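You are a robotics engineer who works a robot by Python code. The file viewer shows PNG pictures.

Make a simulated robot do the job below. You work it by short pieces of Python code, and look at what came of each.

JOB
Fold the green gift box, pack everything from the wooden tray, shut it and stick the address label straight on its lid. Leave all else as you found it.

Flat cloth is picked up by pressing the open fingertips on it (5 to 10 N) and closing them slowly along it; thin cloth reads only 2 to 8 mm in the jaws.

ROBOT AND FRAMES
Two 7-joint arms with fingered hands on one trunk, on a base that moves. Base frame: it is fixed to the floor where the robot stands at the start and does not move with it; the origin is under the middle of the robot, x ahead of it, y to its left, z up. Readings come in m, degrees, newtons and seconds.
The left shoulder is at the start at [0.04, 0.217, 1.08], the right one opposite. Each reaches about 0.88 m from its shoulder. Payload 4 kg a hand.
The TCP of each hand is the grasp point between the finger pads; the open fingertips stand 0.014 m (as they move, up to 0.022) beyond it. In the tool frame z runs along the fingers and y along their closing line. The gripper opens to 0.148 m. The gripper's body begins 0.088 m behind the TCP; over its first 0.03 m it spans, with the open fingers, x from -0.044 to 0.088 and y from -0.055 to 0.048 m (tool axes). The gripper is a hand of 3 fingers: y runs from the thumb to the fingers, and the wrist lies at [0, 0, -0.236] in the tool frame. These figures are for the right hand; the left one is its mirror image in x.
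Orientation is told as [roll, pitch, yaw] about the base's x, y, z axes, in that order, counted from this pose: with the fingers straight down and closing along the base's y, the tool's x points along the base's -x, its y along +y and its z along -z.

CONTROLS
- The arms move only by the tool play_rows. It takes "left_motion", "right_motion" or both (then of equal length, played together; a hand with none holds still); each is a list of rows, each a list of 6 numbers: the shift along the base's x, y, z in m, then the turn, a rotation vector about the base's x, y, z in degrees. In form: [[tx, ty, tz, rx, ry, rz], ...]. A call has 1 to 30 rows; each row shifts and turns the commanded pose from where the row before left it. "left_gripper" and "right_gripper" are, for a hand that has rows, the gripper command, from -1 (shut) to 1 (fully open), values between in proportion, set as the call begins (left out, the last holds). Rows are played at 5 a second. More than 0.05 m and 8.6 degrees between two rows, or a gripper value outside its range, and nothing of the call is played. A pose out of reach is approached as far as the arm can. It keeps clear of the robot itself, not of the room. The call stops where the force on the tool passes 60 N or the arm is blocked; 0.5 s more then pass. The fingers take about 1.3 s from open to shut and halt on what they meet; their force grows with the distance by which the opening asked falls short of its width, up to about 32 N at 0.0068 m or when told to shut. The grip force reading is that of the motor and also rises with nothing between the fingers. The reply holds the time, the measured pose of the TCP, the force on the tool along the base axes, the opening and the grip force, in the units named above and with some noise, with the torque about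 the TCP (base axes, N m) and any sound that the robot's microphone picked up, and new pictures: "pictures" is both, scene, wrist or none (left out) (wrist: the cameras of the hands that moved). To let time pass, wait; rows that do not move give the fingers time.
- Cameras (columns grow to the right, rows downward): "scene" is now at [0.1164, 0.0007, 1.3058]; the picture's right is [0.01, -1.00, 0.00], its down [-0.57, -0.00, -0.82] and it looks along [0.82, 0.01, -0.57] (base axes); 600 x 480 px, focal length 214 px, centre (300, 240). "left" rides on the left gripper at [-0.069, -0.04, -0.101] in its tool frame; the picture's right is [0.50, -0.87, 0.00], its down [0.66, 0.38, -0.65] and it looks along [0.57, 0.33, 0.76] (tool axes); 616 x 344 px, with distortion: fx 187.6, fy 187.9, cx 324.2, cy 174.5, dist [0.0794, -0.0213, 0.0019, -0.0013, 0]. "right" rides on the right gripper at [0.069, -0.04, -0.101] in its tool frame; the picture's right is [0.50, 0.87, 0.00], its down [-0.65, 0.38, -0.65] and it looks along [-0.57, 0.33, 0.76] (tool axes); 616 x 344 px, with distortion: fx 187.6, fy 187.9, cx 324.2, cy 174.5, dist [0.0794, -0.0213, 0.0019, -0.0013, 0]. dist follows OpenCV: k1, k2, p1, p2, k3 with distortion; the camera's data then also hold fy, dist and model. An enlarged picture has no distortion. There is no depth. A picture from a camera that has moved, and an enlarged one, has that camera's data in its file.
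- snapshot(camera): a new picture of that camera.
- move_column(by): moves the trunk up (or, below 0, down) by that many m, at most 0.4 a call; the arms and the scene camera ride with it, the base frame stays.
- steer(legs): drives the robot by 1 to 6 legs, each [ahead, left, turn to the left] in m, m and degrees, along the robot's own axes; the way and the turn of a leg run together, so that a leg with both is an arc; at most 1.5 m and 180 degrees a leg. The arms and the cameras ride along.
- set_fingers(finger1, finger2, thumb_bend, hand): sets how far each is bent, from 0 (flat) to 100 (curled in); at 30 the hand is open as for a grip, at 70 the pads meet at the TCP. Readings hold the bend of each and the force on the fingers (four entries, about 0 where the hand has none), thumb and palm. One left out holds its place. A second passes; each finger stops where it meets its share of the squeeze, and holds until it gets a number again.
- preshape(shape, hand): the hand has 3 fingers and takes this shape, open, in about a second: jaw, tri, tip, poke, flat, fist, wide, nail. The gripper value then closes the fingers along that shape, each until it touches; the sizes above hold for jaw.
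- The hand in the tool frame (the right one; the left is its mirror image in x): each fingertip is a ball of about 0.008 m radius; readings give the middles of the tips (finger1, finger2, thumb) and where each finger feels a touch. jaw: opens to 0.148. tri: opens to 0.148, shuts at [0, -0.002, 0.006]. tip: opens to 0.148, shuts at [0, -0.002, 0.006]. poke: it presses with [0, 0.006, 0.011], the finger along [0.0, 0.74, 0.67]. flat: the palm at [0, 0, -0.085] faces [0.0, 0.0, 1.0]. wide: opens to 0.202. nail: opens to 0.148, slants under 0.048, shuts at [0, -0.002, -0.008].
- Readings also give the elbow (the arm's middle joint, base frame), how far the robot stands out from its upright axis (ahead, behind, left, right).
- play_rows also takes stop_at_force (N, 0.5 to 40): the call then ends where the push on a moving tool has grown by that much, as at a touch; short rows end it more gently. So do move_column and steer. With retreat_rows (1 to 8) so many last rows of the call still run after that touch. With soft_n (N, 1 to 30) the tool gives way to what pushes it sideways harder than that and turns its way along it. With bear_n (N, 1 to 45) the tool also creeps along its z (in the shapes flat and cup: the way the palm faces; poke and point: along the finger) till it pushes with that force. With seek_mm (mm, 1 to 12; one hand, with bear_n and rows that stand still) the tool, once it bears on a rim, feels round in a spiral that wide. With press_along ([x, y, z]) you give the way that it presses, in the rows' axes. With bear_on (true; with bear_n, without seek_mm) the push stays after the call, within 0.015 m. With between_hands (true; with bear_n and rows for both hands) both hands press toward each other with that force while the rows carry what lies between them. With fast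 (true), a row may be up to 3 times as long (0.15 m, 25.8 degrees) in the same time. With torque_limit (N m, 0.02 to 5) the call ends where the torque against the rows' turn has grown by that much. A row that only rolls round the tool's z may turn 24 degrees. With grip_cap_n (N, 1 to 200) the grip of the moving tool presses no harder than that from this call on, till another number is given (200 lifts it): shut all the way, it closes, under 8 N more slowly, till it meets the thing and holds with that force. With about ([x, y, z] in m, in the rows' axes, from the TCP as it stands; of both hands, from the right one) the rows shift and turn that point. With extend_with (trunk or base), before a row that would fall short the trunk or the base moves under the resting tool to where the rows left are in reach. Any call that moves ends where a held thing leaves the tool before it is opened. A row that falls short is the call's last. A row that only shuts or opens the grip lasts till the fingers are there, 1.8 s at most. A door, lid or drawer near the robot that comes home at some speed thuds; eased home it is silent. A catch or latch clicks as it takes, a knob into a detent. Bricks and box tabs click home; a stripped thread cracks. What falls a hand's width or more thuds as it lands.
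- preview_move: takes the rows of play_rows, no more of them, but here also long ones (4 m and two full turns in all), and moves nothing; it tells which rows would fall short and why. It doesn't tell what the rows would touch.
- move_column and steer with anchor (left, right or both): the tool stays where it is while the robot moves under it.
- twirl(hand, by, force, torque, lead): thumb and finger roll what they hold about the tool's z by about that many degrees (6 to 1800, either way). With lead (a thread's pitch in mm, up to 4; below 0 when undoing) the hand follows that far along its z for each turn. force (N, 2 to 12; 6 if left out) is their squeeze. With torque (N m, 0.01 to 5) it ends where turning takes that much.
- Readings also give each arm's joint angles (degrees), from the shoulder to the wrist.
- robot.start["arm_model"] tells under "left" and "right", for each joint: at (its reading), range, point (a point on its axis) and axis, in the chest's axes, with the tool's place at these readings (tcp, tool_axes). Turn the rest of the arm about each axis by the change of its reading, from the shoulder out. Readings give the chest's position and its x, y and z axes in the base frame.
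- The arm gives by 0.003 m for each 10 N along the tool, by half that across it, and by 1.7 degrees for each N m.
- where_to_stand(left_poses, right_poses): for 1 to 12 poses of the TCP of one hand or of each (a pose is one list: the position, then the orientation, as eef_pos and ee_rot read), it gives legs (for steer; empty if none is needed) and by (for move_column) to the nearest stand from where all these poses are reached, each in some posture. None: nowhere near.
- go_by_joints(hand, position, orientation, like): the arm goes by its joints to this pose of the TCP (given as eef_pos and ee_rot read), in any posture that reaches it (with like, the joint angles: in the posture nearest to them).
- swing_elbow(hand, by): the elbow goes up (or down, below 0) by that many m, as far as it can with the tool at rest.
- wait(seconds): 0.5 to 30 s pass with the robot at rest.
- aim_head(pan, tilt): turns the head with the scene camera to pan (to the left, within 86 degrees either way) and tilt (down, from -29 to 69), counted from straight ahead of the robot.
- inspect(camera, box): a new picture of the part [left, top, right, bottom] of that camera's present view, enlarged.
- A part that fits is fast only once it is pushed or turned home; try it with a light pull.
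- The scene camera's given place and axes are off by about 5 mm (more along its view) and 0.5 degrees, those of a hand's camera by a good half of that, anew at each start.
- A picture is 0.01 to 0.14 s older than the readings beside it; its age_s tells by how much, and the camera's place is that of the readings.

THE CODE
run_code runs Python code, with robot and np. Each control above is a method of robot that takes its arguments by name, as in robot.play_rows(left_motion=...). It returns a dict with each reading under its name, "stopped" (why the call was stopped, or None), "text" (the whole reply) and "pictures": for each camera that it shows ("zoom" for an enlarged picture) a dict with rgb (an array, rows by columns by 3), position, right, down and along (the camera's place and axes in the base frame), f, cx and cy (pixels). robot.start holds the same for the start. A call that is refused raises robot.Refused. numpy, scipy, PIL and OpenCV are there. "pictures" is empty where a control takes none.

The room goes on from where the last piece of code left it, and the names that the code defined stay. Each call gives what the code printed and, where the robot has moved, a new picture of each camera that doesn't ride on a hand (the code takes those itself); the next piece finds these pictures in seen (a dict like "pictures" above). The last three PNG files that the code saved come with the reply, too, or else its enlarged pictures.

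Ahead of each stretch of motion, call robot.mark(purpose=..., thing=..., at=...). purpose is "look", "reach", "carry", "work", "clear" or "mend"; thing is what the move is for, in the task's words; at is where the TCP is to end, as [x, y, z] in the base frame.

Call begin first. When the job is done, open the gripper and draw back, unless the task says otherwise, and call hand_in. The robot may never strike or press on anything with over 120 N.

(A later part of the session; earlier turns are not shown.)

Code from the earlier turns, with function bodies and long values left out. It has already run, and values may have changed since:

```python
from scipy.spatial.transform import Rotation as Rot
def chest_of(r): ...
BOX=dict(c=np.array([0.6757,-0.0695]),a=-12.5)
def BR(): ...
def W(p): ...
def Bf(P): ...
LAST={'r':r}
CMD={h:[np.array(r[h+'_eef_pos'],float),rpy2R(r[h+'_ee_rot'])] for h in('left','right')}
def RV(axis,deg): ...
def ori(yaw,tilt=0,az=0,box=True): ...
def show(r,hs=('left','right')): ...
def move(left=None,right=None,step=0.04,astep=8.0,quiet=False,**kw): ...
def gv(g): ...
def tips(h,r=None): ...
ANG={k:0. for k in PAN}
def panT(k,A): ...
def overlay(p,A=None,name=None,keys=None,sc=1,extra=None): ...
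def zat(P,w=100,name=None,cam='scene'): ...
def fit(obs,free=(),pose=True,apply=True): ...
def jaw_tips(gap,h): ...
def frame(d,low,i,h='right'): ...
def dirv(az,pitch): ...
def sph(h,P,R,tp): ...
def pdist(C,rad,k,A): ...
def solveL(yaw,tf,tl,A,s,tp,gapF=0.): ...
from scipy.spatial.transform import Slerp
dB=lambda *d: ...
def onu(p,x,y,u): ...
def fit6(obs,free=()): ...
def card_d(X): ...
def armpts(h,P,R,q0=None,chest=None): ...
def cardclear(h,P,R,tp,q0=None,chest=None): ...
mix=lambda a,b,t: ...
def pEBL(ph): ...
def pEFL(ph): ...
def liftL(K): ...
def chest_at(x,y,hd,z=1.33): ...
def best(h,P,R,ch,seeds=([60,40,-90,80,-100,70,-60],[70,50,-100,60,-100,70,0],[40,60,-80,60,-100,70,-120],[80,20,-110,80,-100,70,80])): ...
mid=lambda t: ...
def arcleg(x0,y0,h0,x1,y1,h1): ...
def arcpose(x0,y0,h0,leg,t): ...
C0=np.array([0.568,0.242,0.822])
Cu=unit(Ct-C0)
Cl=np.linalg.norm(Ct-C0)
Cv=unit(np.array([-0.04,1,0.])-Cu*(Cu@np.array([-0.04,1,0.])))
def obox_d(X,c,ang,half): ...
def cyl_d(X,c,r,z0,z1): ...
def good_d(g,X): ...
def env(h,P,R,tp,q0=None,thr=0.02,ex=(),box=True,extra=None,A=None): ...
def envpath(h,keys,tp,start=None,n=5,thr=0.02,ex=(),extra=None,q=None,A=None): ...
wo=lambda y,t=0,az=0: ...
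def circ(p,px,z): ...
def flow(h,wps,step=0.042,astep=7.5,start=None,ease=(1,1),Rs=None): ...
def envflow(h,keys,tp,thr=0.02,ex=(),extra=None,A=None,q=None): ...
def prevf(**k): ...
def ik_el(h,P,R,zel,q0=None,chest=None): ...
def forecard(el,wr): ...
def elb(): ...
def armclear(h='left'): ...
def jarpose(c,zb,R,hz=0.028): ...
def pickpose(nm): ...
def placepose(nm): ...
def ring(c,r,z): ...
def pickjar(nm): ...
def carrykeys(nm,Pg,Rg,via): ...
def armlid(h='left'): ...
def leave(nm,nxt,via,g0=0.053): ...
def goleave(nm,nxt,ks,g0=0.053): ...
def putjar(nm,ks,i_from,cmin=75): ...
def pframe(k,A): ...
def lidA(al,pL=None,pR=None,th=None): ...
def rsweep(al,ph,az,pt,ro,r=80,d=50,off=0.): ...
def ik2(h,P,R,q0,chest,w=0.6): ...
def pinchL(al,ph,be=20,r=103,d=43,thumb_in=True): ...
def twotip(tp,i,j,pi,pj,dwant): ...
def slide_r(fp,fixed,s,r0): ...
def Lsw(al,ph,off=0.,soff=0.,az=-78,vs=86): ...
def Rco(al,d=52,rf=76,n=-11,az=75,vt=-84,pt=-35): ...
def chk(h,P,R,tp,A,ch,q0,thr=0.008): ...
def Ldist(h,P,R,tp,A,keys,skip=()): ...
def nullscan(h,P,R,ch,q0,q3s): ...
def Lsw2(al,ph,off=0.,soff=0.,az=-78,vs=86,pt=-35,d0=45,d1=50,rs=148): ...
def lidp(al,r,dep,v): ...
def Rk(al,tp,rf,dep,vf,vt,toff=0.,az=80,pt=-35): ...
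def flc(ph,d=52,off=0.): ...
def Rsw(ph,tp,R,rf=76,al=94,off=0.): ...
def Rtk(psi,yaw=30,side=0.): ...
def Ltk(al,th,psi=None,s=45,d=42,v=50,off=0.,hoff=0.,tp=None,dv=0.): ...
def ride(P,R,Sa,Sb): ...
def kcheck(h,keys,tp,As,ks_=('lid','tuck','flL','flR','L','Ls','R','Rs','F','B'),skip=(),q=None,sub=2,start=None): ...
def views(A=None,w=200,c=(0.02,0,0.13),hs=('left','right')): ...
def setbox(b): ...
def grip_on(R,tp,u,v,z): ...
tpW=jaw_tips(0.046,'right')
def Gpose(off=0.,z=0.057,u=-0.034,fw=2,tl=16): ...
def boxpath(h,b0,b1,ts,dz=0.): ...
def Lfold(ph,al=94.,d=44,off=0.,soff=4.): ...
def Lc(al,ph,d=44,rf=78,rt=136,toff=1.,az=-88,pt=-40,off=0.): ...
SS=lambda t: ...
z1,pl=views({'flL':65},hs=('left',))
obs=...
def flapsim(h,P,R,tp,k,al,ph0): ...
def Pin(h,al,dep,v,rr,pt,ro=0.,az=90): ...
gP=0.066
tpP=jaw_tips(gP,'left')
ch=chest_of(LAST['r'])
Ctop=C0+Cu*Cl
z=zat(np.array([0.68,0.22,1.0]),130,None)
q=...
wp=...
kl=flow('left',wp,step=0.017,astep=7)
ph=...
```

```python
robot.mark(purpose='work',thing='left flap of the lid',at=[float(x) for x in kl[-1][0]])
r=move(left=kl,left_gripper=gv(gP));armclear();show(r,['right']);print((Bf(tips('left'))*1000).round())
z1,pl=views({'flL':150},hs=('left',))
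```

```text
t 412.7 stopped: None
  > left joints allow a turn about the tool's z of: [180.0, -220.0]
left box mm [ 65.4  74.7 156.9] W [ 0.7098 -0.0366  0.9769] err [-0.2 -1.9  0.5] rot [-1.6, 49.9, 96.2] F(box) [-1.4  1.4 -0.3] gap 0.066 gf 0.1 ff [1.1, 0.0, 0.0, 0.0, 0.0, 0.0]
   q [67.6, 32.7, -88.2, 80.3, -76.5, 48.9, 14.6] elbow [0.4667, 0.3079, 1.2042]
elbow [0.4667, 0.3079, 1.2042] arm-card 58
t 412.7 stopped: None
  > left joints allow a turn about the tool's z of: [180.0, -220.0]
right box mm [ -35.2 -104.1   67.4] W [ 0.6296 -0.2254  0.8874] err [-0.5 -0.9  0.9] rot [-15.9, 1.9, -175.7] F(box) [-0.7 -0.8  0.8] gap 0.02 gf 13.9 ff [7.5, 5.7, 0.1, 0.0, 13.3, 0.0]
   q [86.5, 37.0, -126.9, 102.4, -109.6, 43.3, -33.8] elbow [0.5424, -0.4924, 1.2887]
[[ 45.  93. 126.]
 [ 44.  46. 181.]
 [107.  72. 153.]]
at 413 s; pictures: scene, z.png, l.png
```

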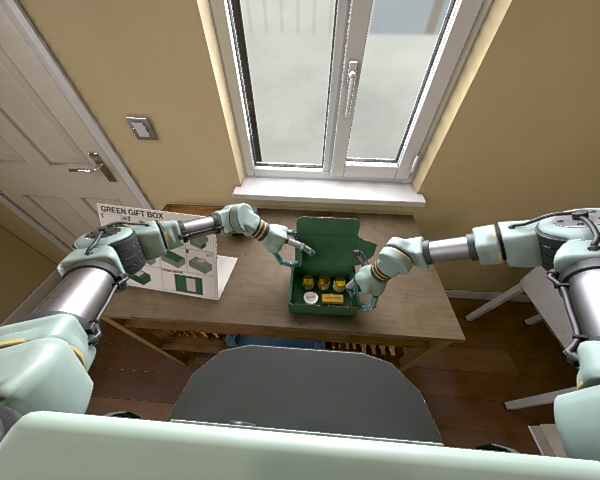

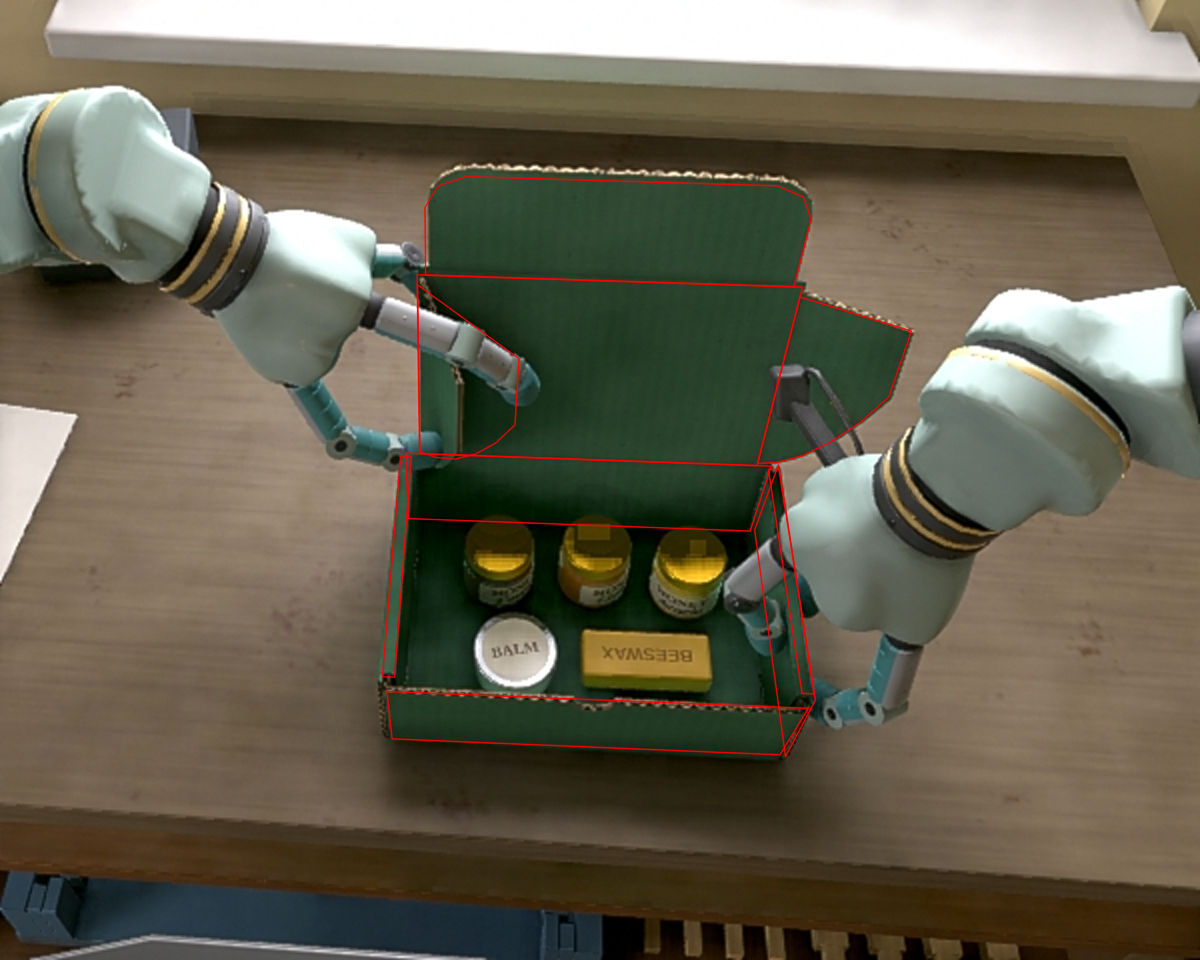

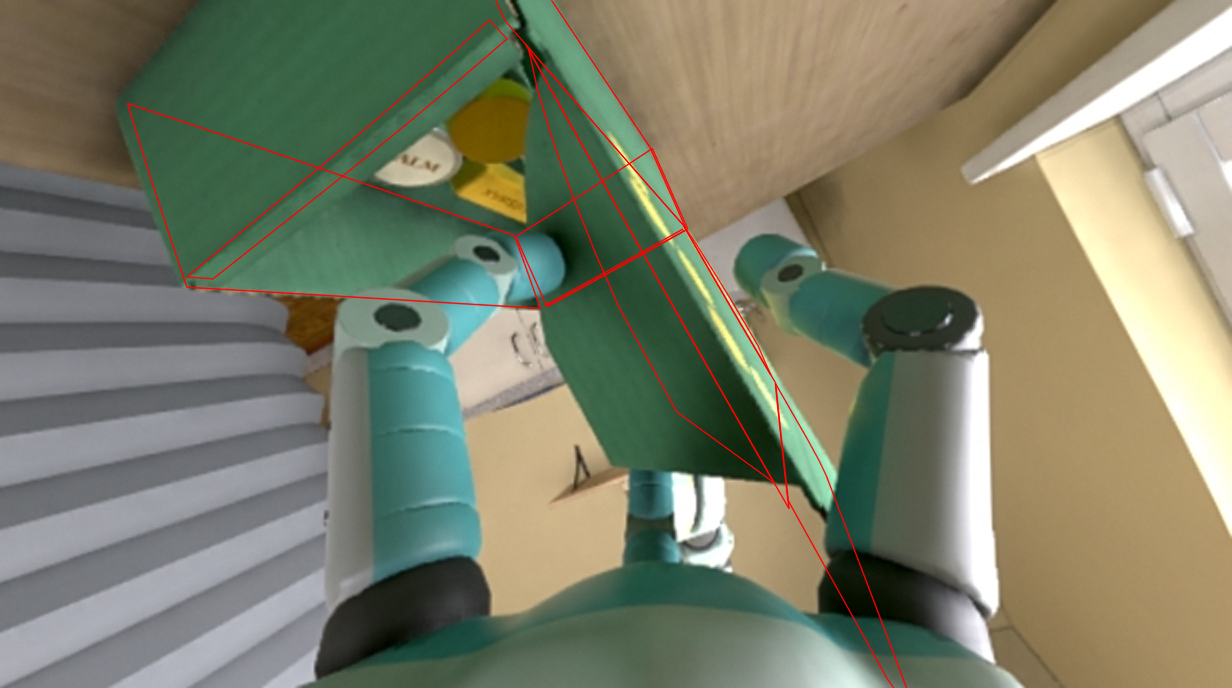

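```python
def tipsb(b,h):
    s=1 if h=='right' else -1;r=(82-1.85*(np.array(b,float)-30))/1e3
    return np.array([[s*r[0]*.866,r[0]*.5,.006],[-s*r[0]*.866,r[1]*.5,.006],[0,-r[2],.006]])*1 if False else np.array([[s*r[0]*.866,r[0]*.5,.006],[-s*r[1]*.866,r[1]*.5,.006],[0,-r[2],.006]])
print(LAST['r']['left_bend'])
P,R=Pin('left',95.5,14,54,88,-40,0,88)
kl=flow('left',[(CMD['left'][0]+[0,0,0.009],CMD['left'][1]),(P,R)],step=0.008)
ph=108
for k in kl:
    s=flapsim('left',k[0],k[1],tpP,'flL',95.5,ph);ph=s[0];print(s,Ldist('left',k[0],k[1],tpP,lidA(95.5,ph),['flL'],('f1','th','body','cam')))
for b,al in ((55,95),(58,93),(61,91),(64,89),(66.5,87)):
    tp=tipsb([b,40,b],'left');s=flapsim('left',P,R,tp,'flL',al,ph);ph=min(s[0],180);print(b,s,Ldist('left',P,R,tp,lidA(al,ph),['flL','lid'],('f1','th','body','cam')),Ldist('left',P,R,tp,lidA(al,ph),['lid'],('f1','f2','body','cam')),Ldist('right',*CMD['right'],tpW,lidA(al),['lid','flR'])[0])
```

```text
[52.0, 52.0, 52.0]
(np.float64(121.0), 'f1tip', 0, (51, 33, -9)) (np.float64(0.3), np.str_('f22'), 'flL')
(np.float64(121.0), 'f1tip', 0, (56, 33, -9)) (np.float64(1.9), np.str_('f22'), 'flL')
(np.float64(124.0), 'f1tip', 0, (57, 34, -9)) (np.float64(2.1), np.str_('f22'), 'flL')
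(np.float64(133.0), 'f1tip', 0, (58, 35, -9)) (np.float64(1.6), np.str_('f22'), 'flL')
(np.float64(141.0), 'f1tip', 0, (59, 38, -9)) (np.float64(1.4), np.str_('f23'), 'flL')
(np.float64(144.0), 'f1tip', 0, (59, 39, -9)) (np.float64(2.1), np.str_('f23'), 'flL')
55 (np.float64(150.0), 'f1tip', 0, (63, 39, -9)) (np.float64(23.4), np.str_('f23'), 'flL') (np.float64(9.0), np.str_('th2'), 'lid') 28.2
58 (np.float64(158.0), 'f1tip', 0, (67, 38, -9)) (np.float64(23.9), np.str_('f23'), 'flL') (np.float64(7.1), np.str_('th2'), 'lid') 24.4
61 (np.float64(167.0), 'f1tip', 0, (72, 38, -9)) (np.float64(25.9), np.str_('f23'), 'flL') (np.float64(5.2), np.str_('th2'), 'lid') 20.5
64 (np.float64(176.0), 'f1tip', 0, (76, 38, -9)) (np.float64(25.8), np.str_('f22'), 'lid') (np.float64(3.3), np.str_('th2'), 'lid') 16.7
66.5 (181,) (np.float64(20.8), np.str_('f22'), 'lid') (np.float64(2.3), np.str_('th2'), 'lid') 12.7
at 413 s; pictures: none, as the robot has not moved
```

```python
P,R=Pin('left',95.5,14,54,97,-40,0,88)
kl=flow('left',[(CMD['left'][0]+[0,0,0.015],CMD['left'][1]),(P,R)],step=0.011)
ph=108
for k in kl:
    s=flapsim('left',k[0],k[1],tpP,'flL',95.5,ph);ph=s[0];print(s,Ldist('left',k[0],k[1],tpP,lidA(95.5,ph),['flL'],('f1','th','body','cam')))
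robot.mark(purpose='work',thing='left flap of the lid',at=[float(x) for x in P])
r=move(left=kl,grip_cap_n=16);print((Bf(tips('left'))*1000).round())
z1,pl=views({'flL':144},hs=('left',))
```

```text
(np.float64(121.0), 'f1tip', 0, (54, 33, -9)) (np.float64(1.0), np.str_('f22'), 'flL')
(np.float64(121.0), 'f1tip', 1, (62, 34, -9)) (np.float64(5.1), np.str_('f22'), 'flL')
(np.float64(127.0), 'f1tip', 0, (66, 35, -9)) (np.float64(8.4), np.str_('f22'), 'flL')
(np.float64(139.0), 'f1tip', 0, (67, 37, -9)) (np.float64(8.5), np.str_('f23'), 'flL')
(np.float64(144.0), 'f1tip', 0, (68, 39, -9)) (np.float64(9.2), np.str_('f23'), 'flL')
t 414.3 stopped: None
  > left joints allow a turn about the tool's z of: [190.0, -210.0]
left box mm [ 70.1  56.6 174.8] W [ 0.7165 -0.054   0.9948] err [ 0.9 -1.9 -1.5] rot [-1.5, 49.9, 96.3] F(box) [-1.   1.8 -0.6] gap 0.0655 gf 0.0 ff [1.4, 0.0, 0.0, 0.0, 0.0, 0.0]
   q [69.9, 31.1, -88.7, 81.1, -77.7, 48.8, 18.6] elbow [0.4757, 0.3011, 1.2149]
[[ 50.  74. 144.]
 [ 49.  29. 197.]
 [111.  54. 171.]]
at 414 s; pictures: scene, z.png, l.png
```

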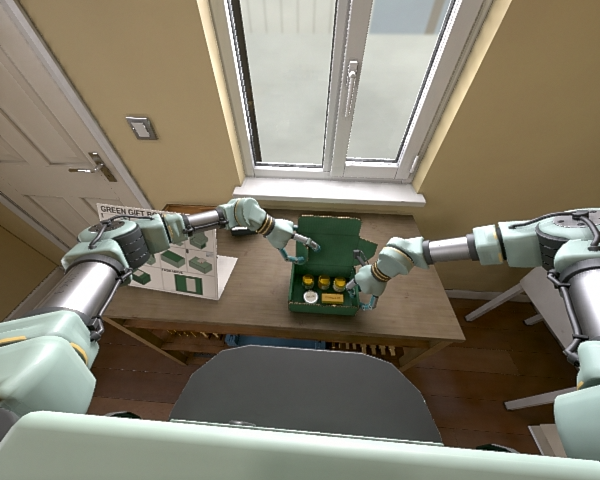

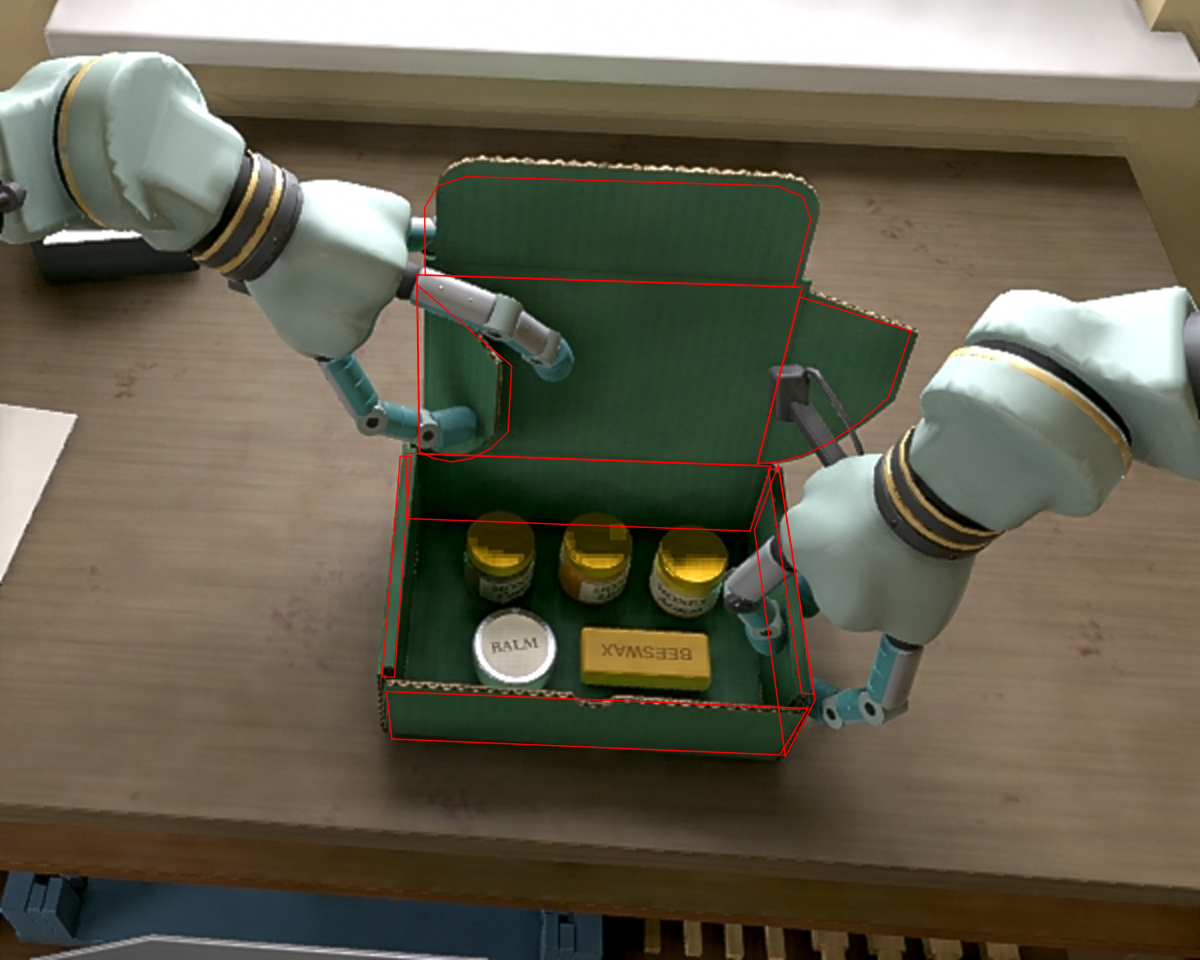

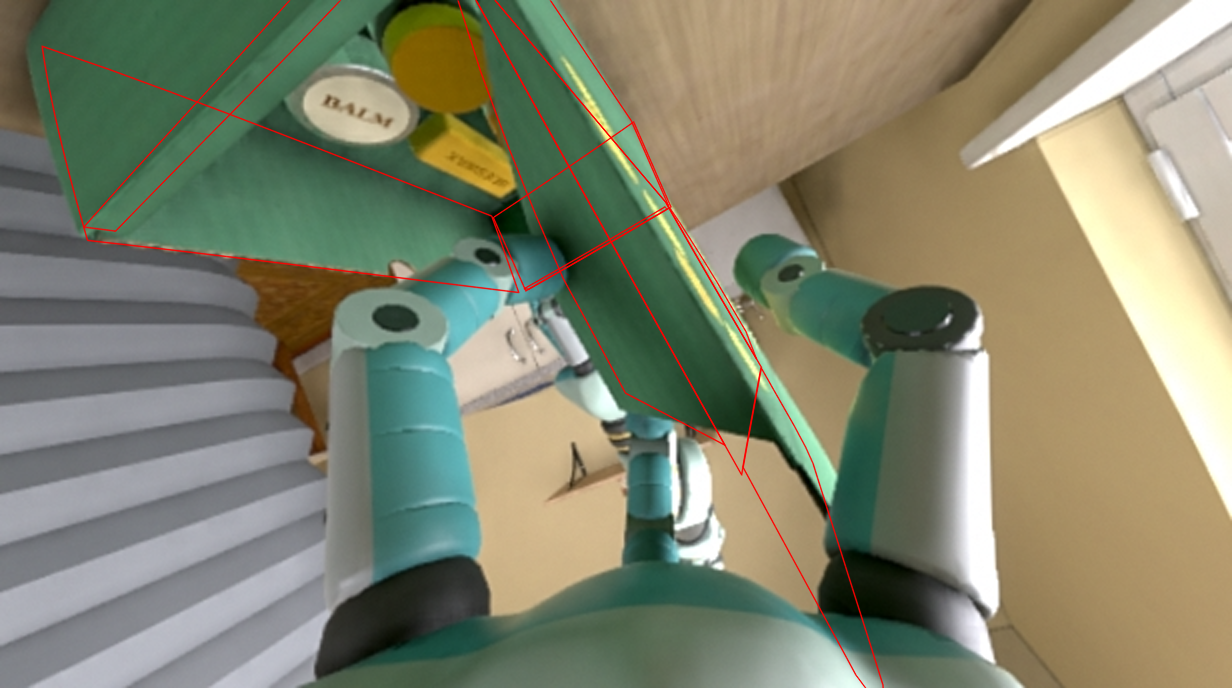

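```python
r=robot.set_fingers(finger1=70,thumb_bend=70,finger2=47,hand='left');LAST['r']=r;show(r);print(r['left_bend'],(Bf(tips('left'))*1000).round())
z1,pl=views(lidA(88,178),hs=('left',))
```

```text
t 415.7 stopped: None
left box mm [ 70.4  56.6 174.8] W [ 0.7168 -0.054   0.9948] err [ 1.2 -1.9 -1.5] rot [-1.5, 50.0, 96.4] F(box) [ 1.3  0.6 -0.4] gap 0.0357 gf 1.9 ff [2.0, 0.0, 0.0, 0.0, 2.6, 0.0]
   q [69.8, 31.1, -88.7, 81.1, -77.6, 48.7, 18.7] elbow [0.4757, 0.3011, 1.2149]
right box mm [ -35.2 -104.4   67.4] W [ 0.6297 -0.2257  0.8874] err [-0.4 -1.2  0.9] rot [-15.9, 2.2, -175.3] F(box) [1.  0.3 0.8] gap 0.0204 gf 13.5 ff [7.8, 5.3, 0.1, 0.0, 13.5, 0.0]
   q [86.5, 37.1, -126.9, 102.4, -109.5, 43.1, -34.2] elbow [0.5391, -0.4922, 1.2879]
[53.0, 47.0, 68.0] [[ 50.  71. 144.]
 [ 45.  24. 204.]
 [ 88.  49. 168.]]
at 416 s; pictures: scene, z.png, l.png
```

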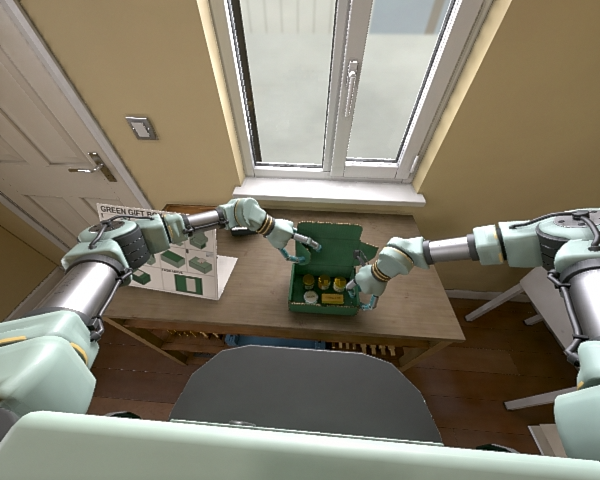

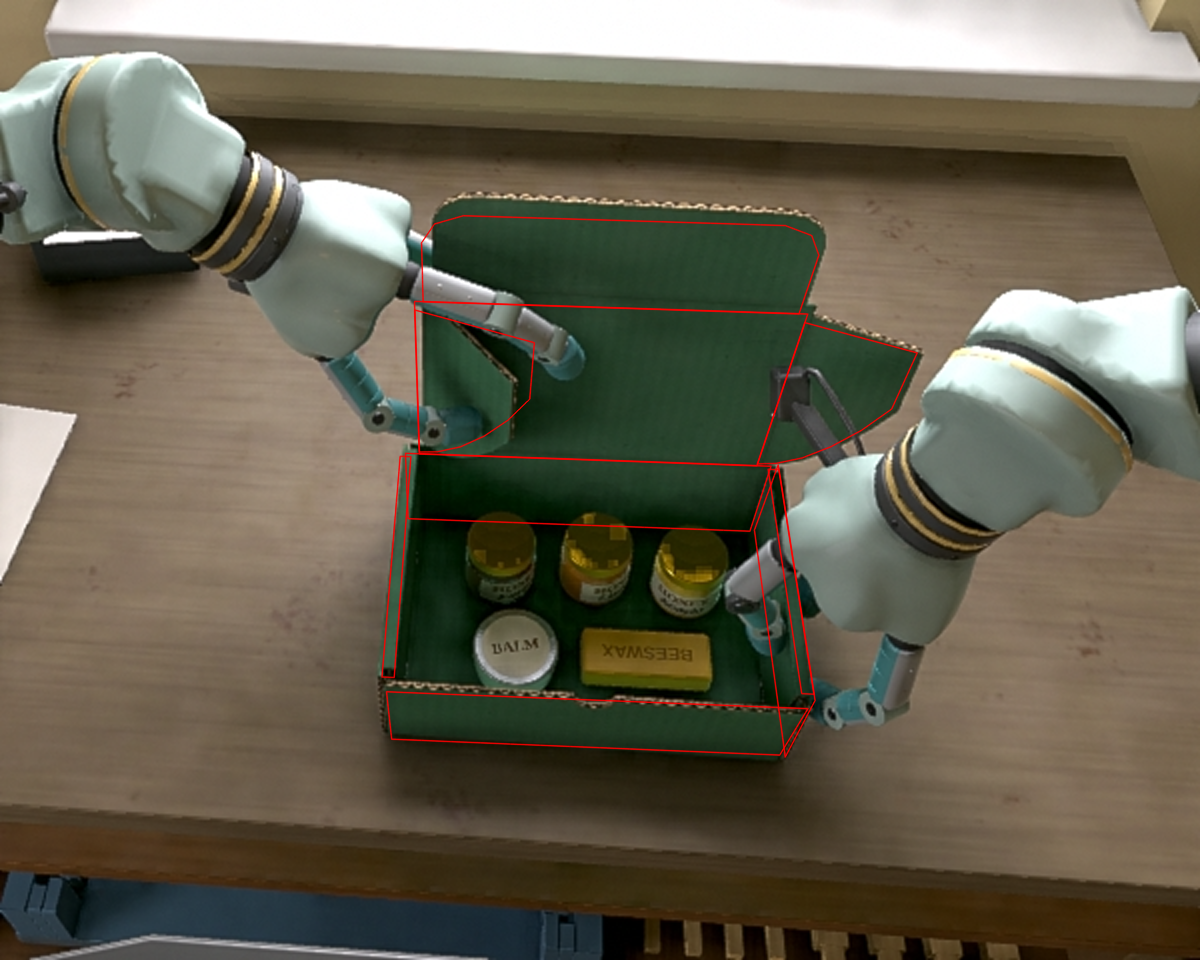

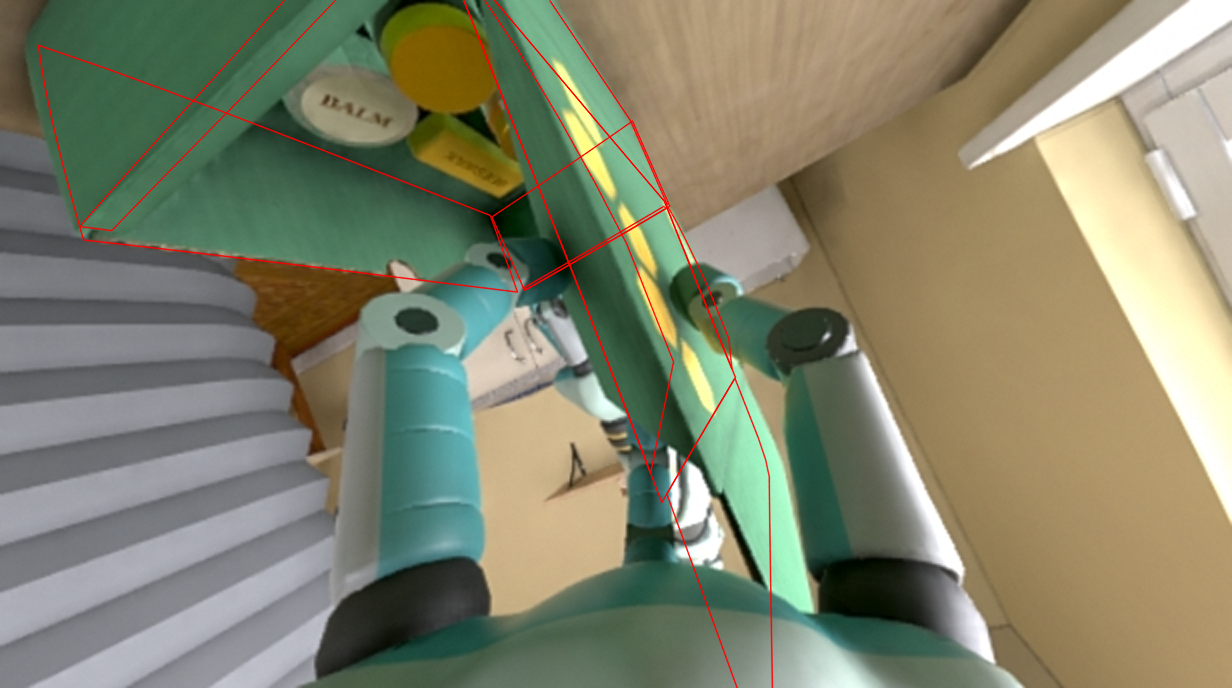

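```python
r=robot.set_fingers(finger1=72,hand='left');LAST['r']=r;show(r,['left']);print(r['left_bend'],(Bf(tips('left'))*1000).round())
z1,pl=views(lidA(90,178),hs=('left',))
```

```text
t 416.8 stopped: None
left box mm [ 70.4  56.6 174.8] W [ 0.7168 -0.054   0.9948] err [ 1.2 -1.9 -1.5] rot [-1.7, 50.1, 96.3] F(box) [ 0.3  0.9 -0.6] gap 0.0316 gf 2.3 ff [1.9, 0.2, 0.0, 0.1, 2.1, 0.1]
   q [69.8, 31.2, -88.7, 81.2, -77.7, 48.7, 18.6] elbow [0.4757, 0.3011, 1.2149]
[54.0, 47.0, 69.0] [[ 52.  69. 145.]
 [ 45.  24. 204.]
 [ 86.  49. 169.]]
at 417 s; pictures: scene, z.png, l.png
```

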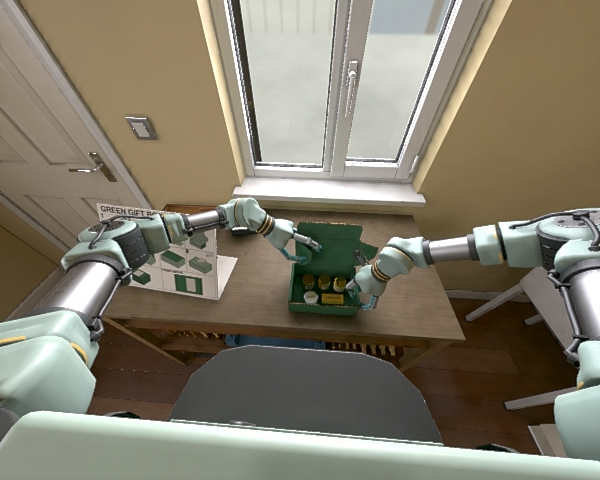

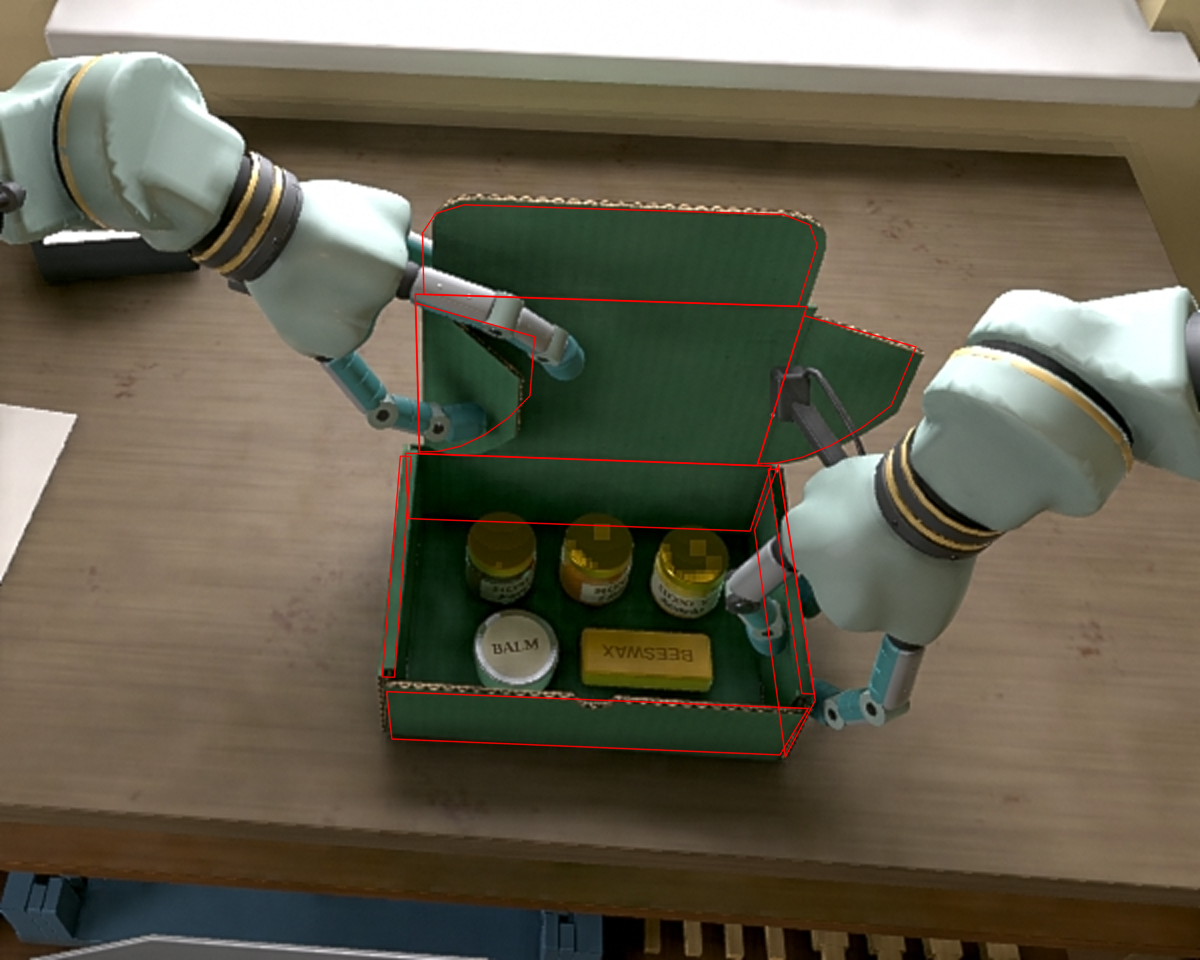

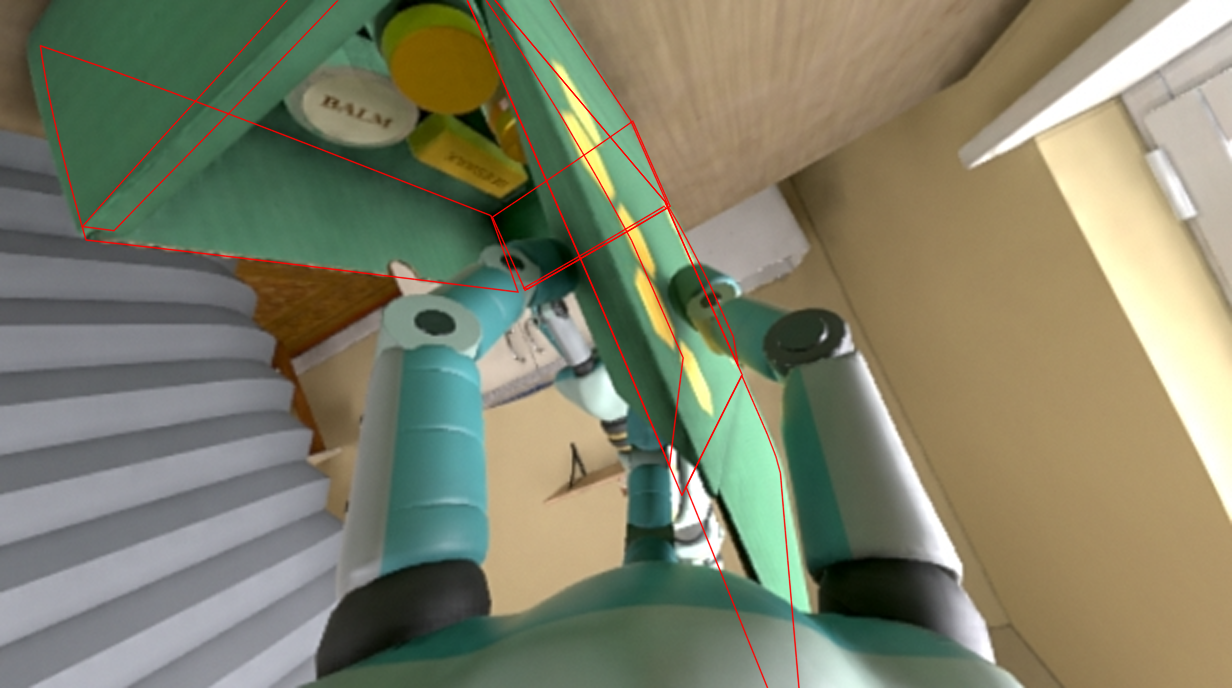

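```python
r=LAST['r'];tpm=np.array(r['left_fingertips']);P0,R0_=CMD['left'];Tt=P0+R0_@tpm[2]
def rollth(a):
    R=RV(R0_[:,2],a)@R0_;return Tt-R@tpm[2],R
for a in (-18,18):
    P,R=rollth(a);n,C,rad=sph('left',P,R,tpm);print(a,(Bf(P+tpm@R.T)*1000).round().astype(int).tolist(),round(1000*(card_d(C)-rad).min()),Ldist('left',P,R,tpm,lidA(90),['lid','tuck'],('thtip',)))
a=18 if Bf(rollth(18)[0]+rollth(18)[1]@tpm[0])[0]>Bf(P0+R0_@tpm[0])[0] else -18
kl=[(*rollth(a*t),1) for t in (0.2,0.5,0.8,1,1)]
r=move(left=kl);print(r['left_bend'],(Bf(tips('left'))*1000).round())
z1,pl=views(lidA(90,178),hs=('left',))
```

```text
-18 [[43, 63, 156], [60, 19, 213], [85, 51, 170]] 94 (np.float64(-1.1), np.str_('th2'), 'lid')
18 [[62, 77, 140], [33, 35, 194], [85, 51, 170]] 85 (np.float64(-1.1), np.str_('th2'), 'lid')
t 418.6 stopped: None
  > left joints allow a turn about the tool's z of: [170.0, -230.0]
left box mm [ 71.4  60.4 173.3] W [ 0.7174 -0.0501  0.9933] err [ 1.4 -1.1  0.7] rot [-21.1, 46.3, 70.2] F(box) [-0.5 -0.2 -0.7] gap 0.0301 gf 2.2 ff [2.3, 0.0, 0.0, 0.0, 2.1, 0.0]
   q [68.8, 31.2, -87.3, 80.5, -78.8, 49.9, 0.1] elbow [0.475, 0.3036, 1.2101]
[55.0, 47.0, 69.0] [[ 62.  75. 143.]
 [ 34.  33. 194.]
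 [ 86.  50. 171.]]
at 419 s; pictures: scene, z.png, l.png
```

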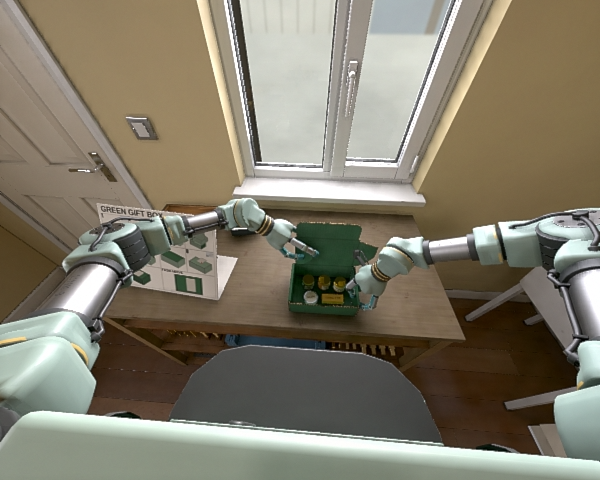

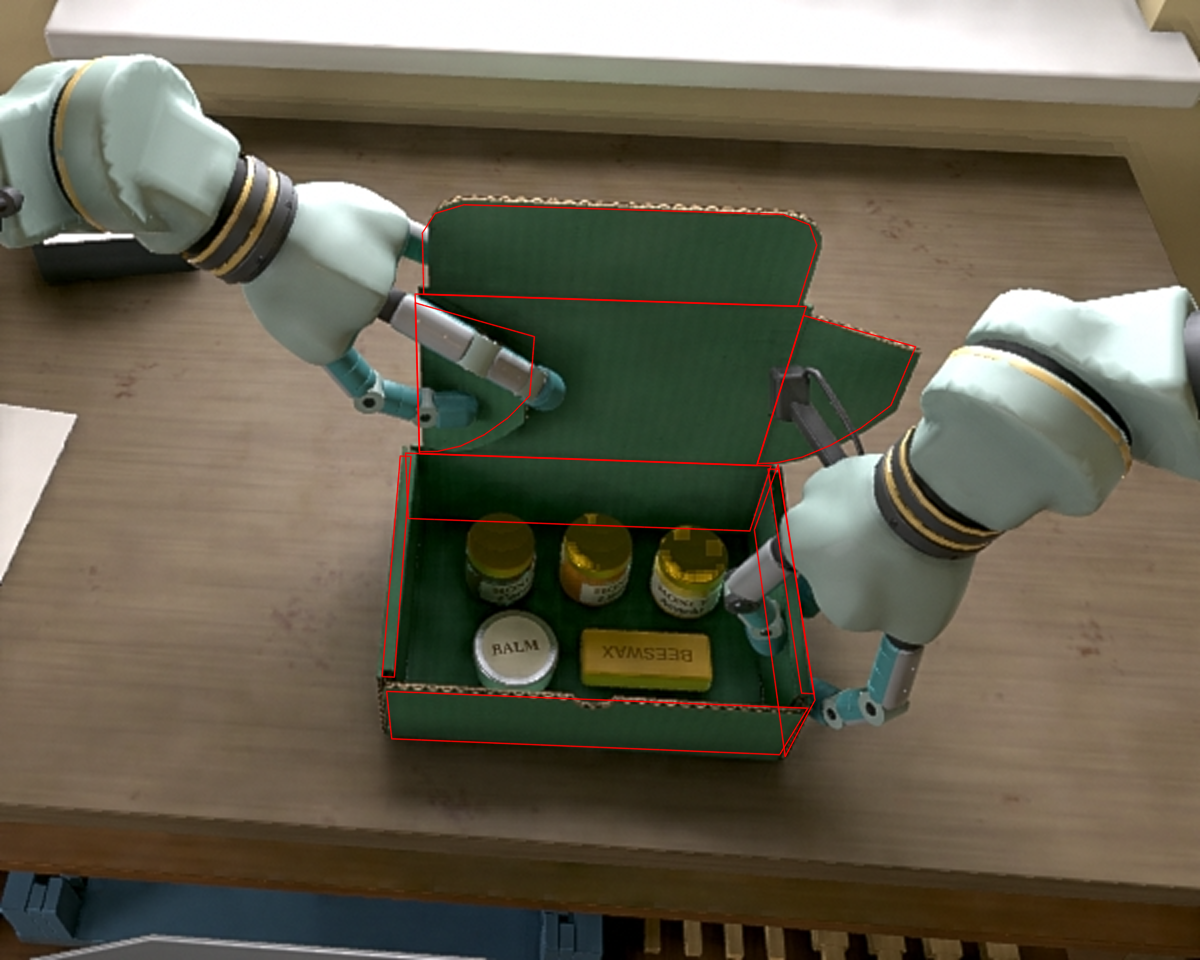

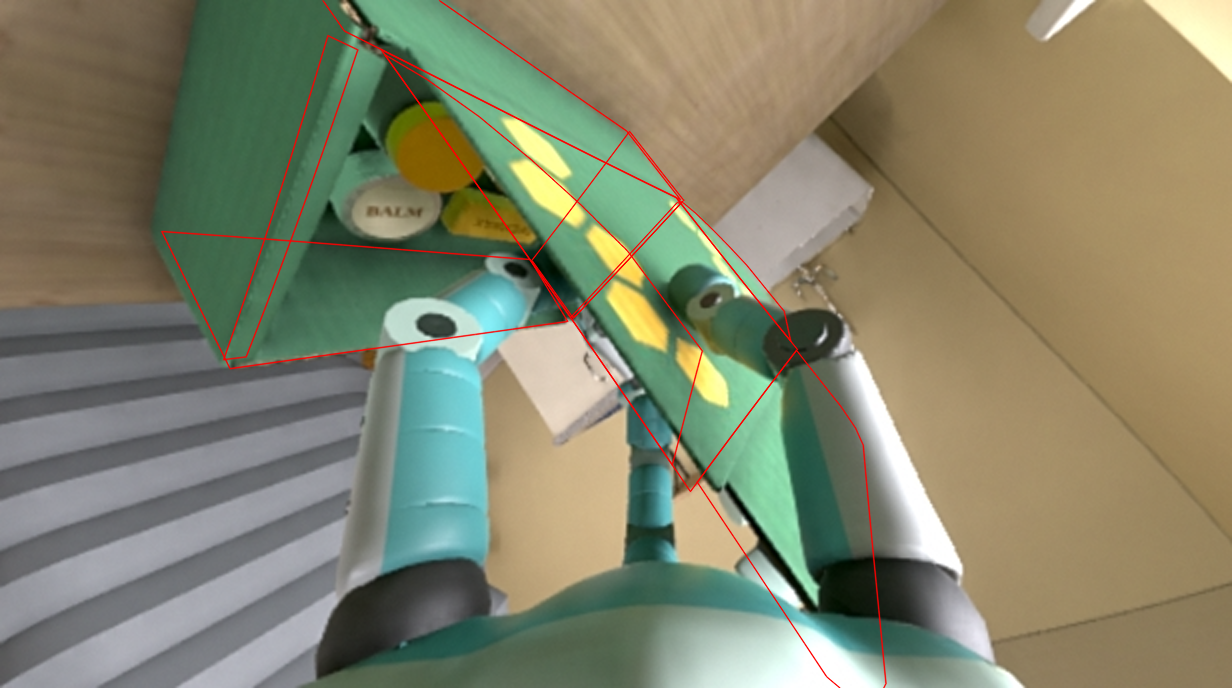

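```python
r=LAST['r'];tpm=np.array(r['left_fingertips']);P0,R0_=CMD['left'];Tt=P0+R0_@tpm[2]
kl=[(rollth(11*t)[0]+BR()@[0,-0.011*t,0],rollth(11*t)[1],1) for t in (0.35,0.75,1,1)]
print(Ldist('left',kl[-1][0],kl[-1][1],tpm,lidA(90),['lid','tuck'],('thtip',)),(Bf(kl[-1][0]+tpm@kl[-1][1].T)*1000).round())
r=move(left=kl);print(r['left_bend'],(Bf(tips('left'))*1000).round())
z1=zat(W([0.06,0.06,0.14]),100,None);overlay(z1,lidA(90,178),'z.png',['lid','flL'],sc=2)
```

```text
(np.float64(-5.7), np.str_('f12'), 'lid') [[ 68.  68. 139.]
 [ 28.  30. 185.]
 [ 85.  40. 170.]]
t 419.6 stopped: None
  > left joints allow a turn about the tool's z of: [160.0, -240.0]
left box mm [ 71.3  53.4 171.4] W [ 0.718  -0.0571  0.9914] err [-0.2  0.9  0.9] rot [-30.6, 41.3, 56.6] F(box) [1.1 2.5 1.4] gap 0.0292 gf 2.7 ff [2.5, 0.0, 0.1, 0.0, 2.7, 0.0]
   q [68.4, 30.2, -86.8, 80.1, -80.0, 49.8, -9.7] elbow [0.4771, 0.2968, 1.2097]
[56.0, 47.0, 69.0] [[ 68.  69. 140.]
 [ 29.  31. 186.]
 [ 85.  41. 171.]]
at 420 s; pictures: scene, z.png
```

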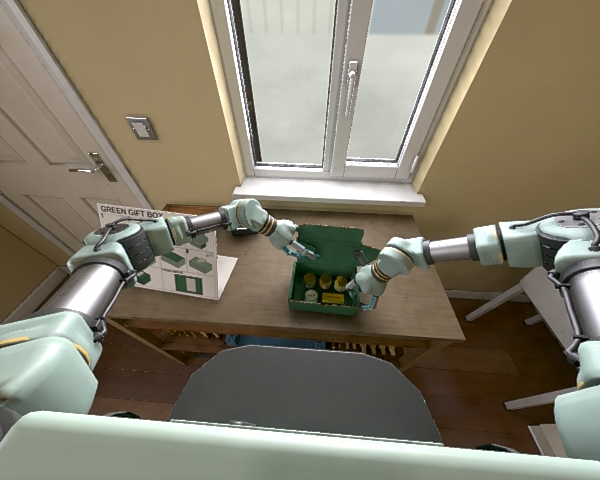

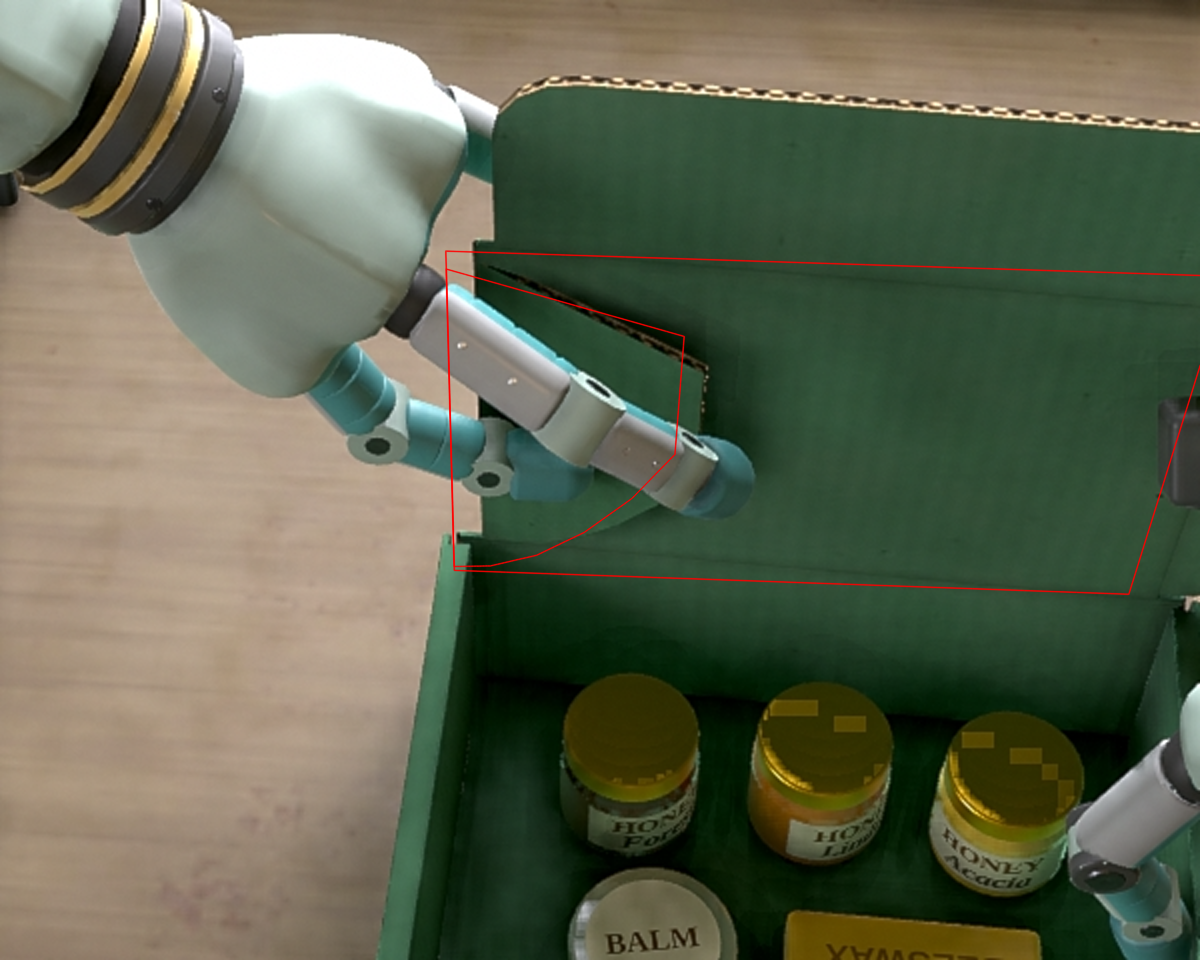

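```python
BOX['c']=np.array([0.6555,-0.119]);BOX['a']=5.0;ANG['flL']=84;ANG['lid']=-3
tpWL=jaw_tips(0.046,'left')
def GposeL(off=0.,z=0.057,u=-0.038,fw=0,tl=16):
    R=RV(BR()@[0,-1,0],fw)@ori(120,tl,-90);return W([u,0.1155+0.0083+off,z])-R@((tpWL[0]+tpWL[2])/2),R
PgL,RgL=GposeL(0.0015);print((Bf(PgL+tpWL@RgL.T)*1000).round())
P0,R0_=CMD['left'];sl=Slerp([0,1],Rot.from_matrix([R0_,RgL]));SS=lambda t:sl(t).as_matrix();print('turn',np.degrees(Rot.from_matrix(RgL@R0_.T).magnitude()))
kl=flow('left',[(W([0.068,0.062,0.192]),R0_),(W([0.064,0.11,0.222]),SS(0.05)),(W([0.05,0.165,0.232]),SS(0.25)),(W([-0.01,0.175,0.195]),SS(0.65)),(W([-0.037,0.145,0.145]),SS(0.95)),(GposeL(0.016,0.105)[0],RgL)],step=0.03)
ph=84
for k in kl:
    n,C,rad=sph('left',k[0],k[1],tpWL)
    print((Bf(k[0]+tpWL@k[1].T)*1000).round().astype(int).tolist(),Ldist('left',k[0],k[1],tpWL,{},['lid','tuck'])[:2],Ldist('left',k[0],k[1],tpWL,{},['flL'])[:2],min(Ldist('left',k[0],k[1],tpWL,{'flL':p},['flL'],('f1','th'))[0] for p in range(84,170,8)),round(1000*min((card_d(C)-rad).min(),card_d(k[0]-k[1][:,2]*0.236)[0]-0.06)))
kcheck('left',kl[-1:]+[(PgL,RgL)],tpWL,{},ks_=('flL','lid'));prevf(left=kl+[(PgL,RgL)])
```

```text
[[-65. 125.  57.]
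 [-38.  81.  70.]
 [-11. 125.  57.]]
turn 65.93668582074221
[[67, 74, 157], [42, 42, 192], [95, 45, 192]] (np.float64(1.5), np.str_('th2')) (np.float64(-9.5), np.str_('f12')) -2.3 83
[[67, 86, 174], [42, 54, 210], [96, 57, 209]] (np.float64(0.7), np.str_('th2')) (np.float64(-8.5), np.str_('f12')) 7.8 85
[[64, 113, 190], [40, 80, 226], [94, 85, 225]] (np.float64(-0.9), np.str_('th2')) (np.float64(-1.6), np.str_('f1tip')) 18.2 83
[[58, 144, 199], [38, 108, 235], [91, 116, 232]] (np.float64(10.9), np.str_('thtip')) (np.float64(17.0), np.str_('thtip')) 25.9 87
[[48, 177, 206], [33, 138, 240], [85, 151, 235]] (np.float64(42.7), np.str_('thtip')) (np.float64(42.4), np.str_('f2tip')) 42.4 56
[[32, 185, 207], [23, 144, 239], [73, 161, 232]] (np.float64(52.5), np.str_('thtip')) (np.float64(46.7), np.str_('f2tip')) 46.7 48
[[11, 189, 200], [8, 145, 231], [56, 167, 221]] (np.float64(61.7), np.str_('thtip')) (np.float64(43.3), np.str_('f2tip')) 43.3 52
[[-11, 191, 189], [-8, 146, 218], [37, 173, 206]] (np.float64(75.0), np.str_('thtip')) (np.float64(40.9), np.str_('f2tip')) 40.9 63
[[-29, 193, 178], [-20, 146, 203], [21, 178, 190]] (np.float64(87.5), np.str_('thtip')) (np.float64(43.2), np.str_('f2tip')) 43.2 74
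[[-44, 186, 165], [-29, 140, 186], [8, 176, 173]] (np.float64(94.1), np.str_('thtip')) (np.float64(45.4), np.str_('f2tip')) 45.4 89
[[-58, 171, 148], [-37, 125, 166], [-4, 166, 152]] (np.float64(95.5), np.str_('thtip')) (np.float64(45.7), np.str_('f2tip')) 45.7 107
[[-63, 155, 128], [-38, 110, 143], [-10, 154, 130]] (np.float64(92.2), np.str_('thtip')) (np.float64(41.8), np.str_('thtip')) 43.8 120
[[-65, 145, 113], [-38, 100, 126], [-11, 144, 113]] (np.float64(86.2), np.str_('th1')) (np.float64(38.2), np.str_('th2')) 43.0 125
[[-65, 140, 105], [-38, 95, 118], [-11, 140, 105]] (np.float64(82.9), np.str_('th1')) (np.float64(36.2), np.str_('th2')) 42.3 128
0 [-38, 127, 115] 36.2 th2 flL card 127 [71, 33, -93, 104, -126, 77, 80] 0
1 [-38, 112, 67] 28.7 body flL card 129 [66, 29, -94, 98, -129, 73, 80] 0
every row is in reach
at 420 s; pictures: scene
```

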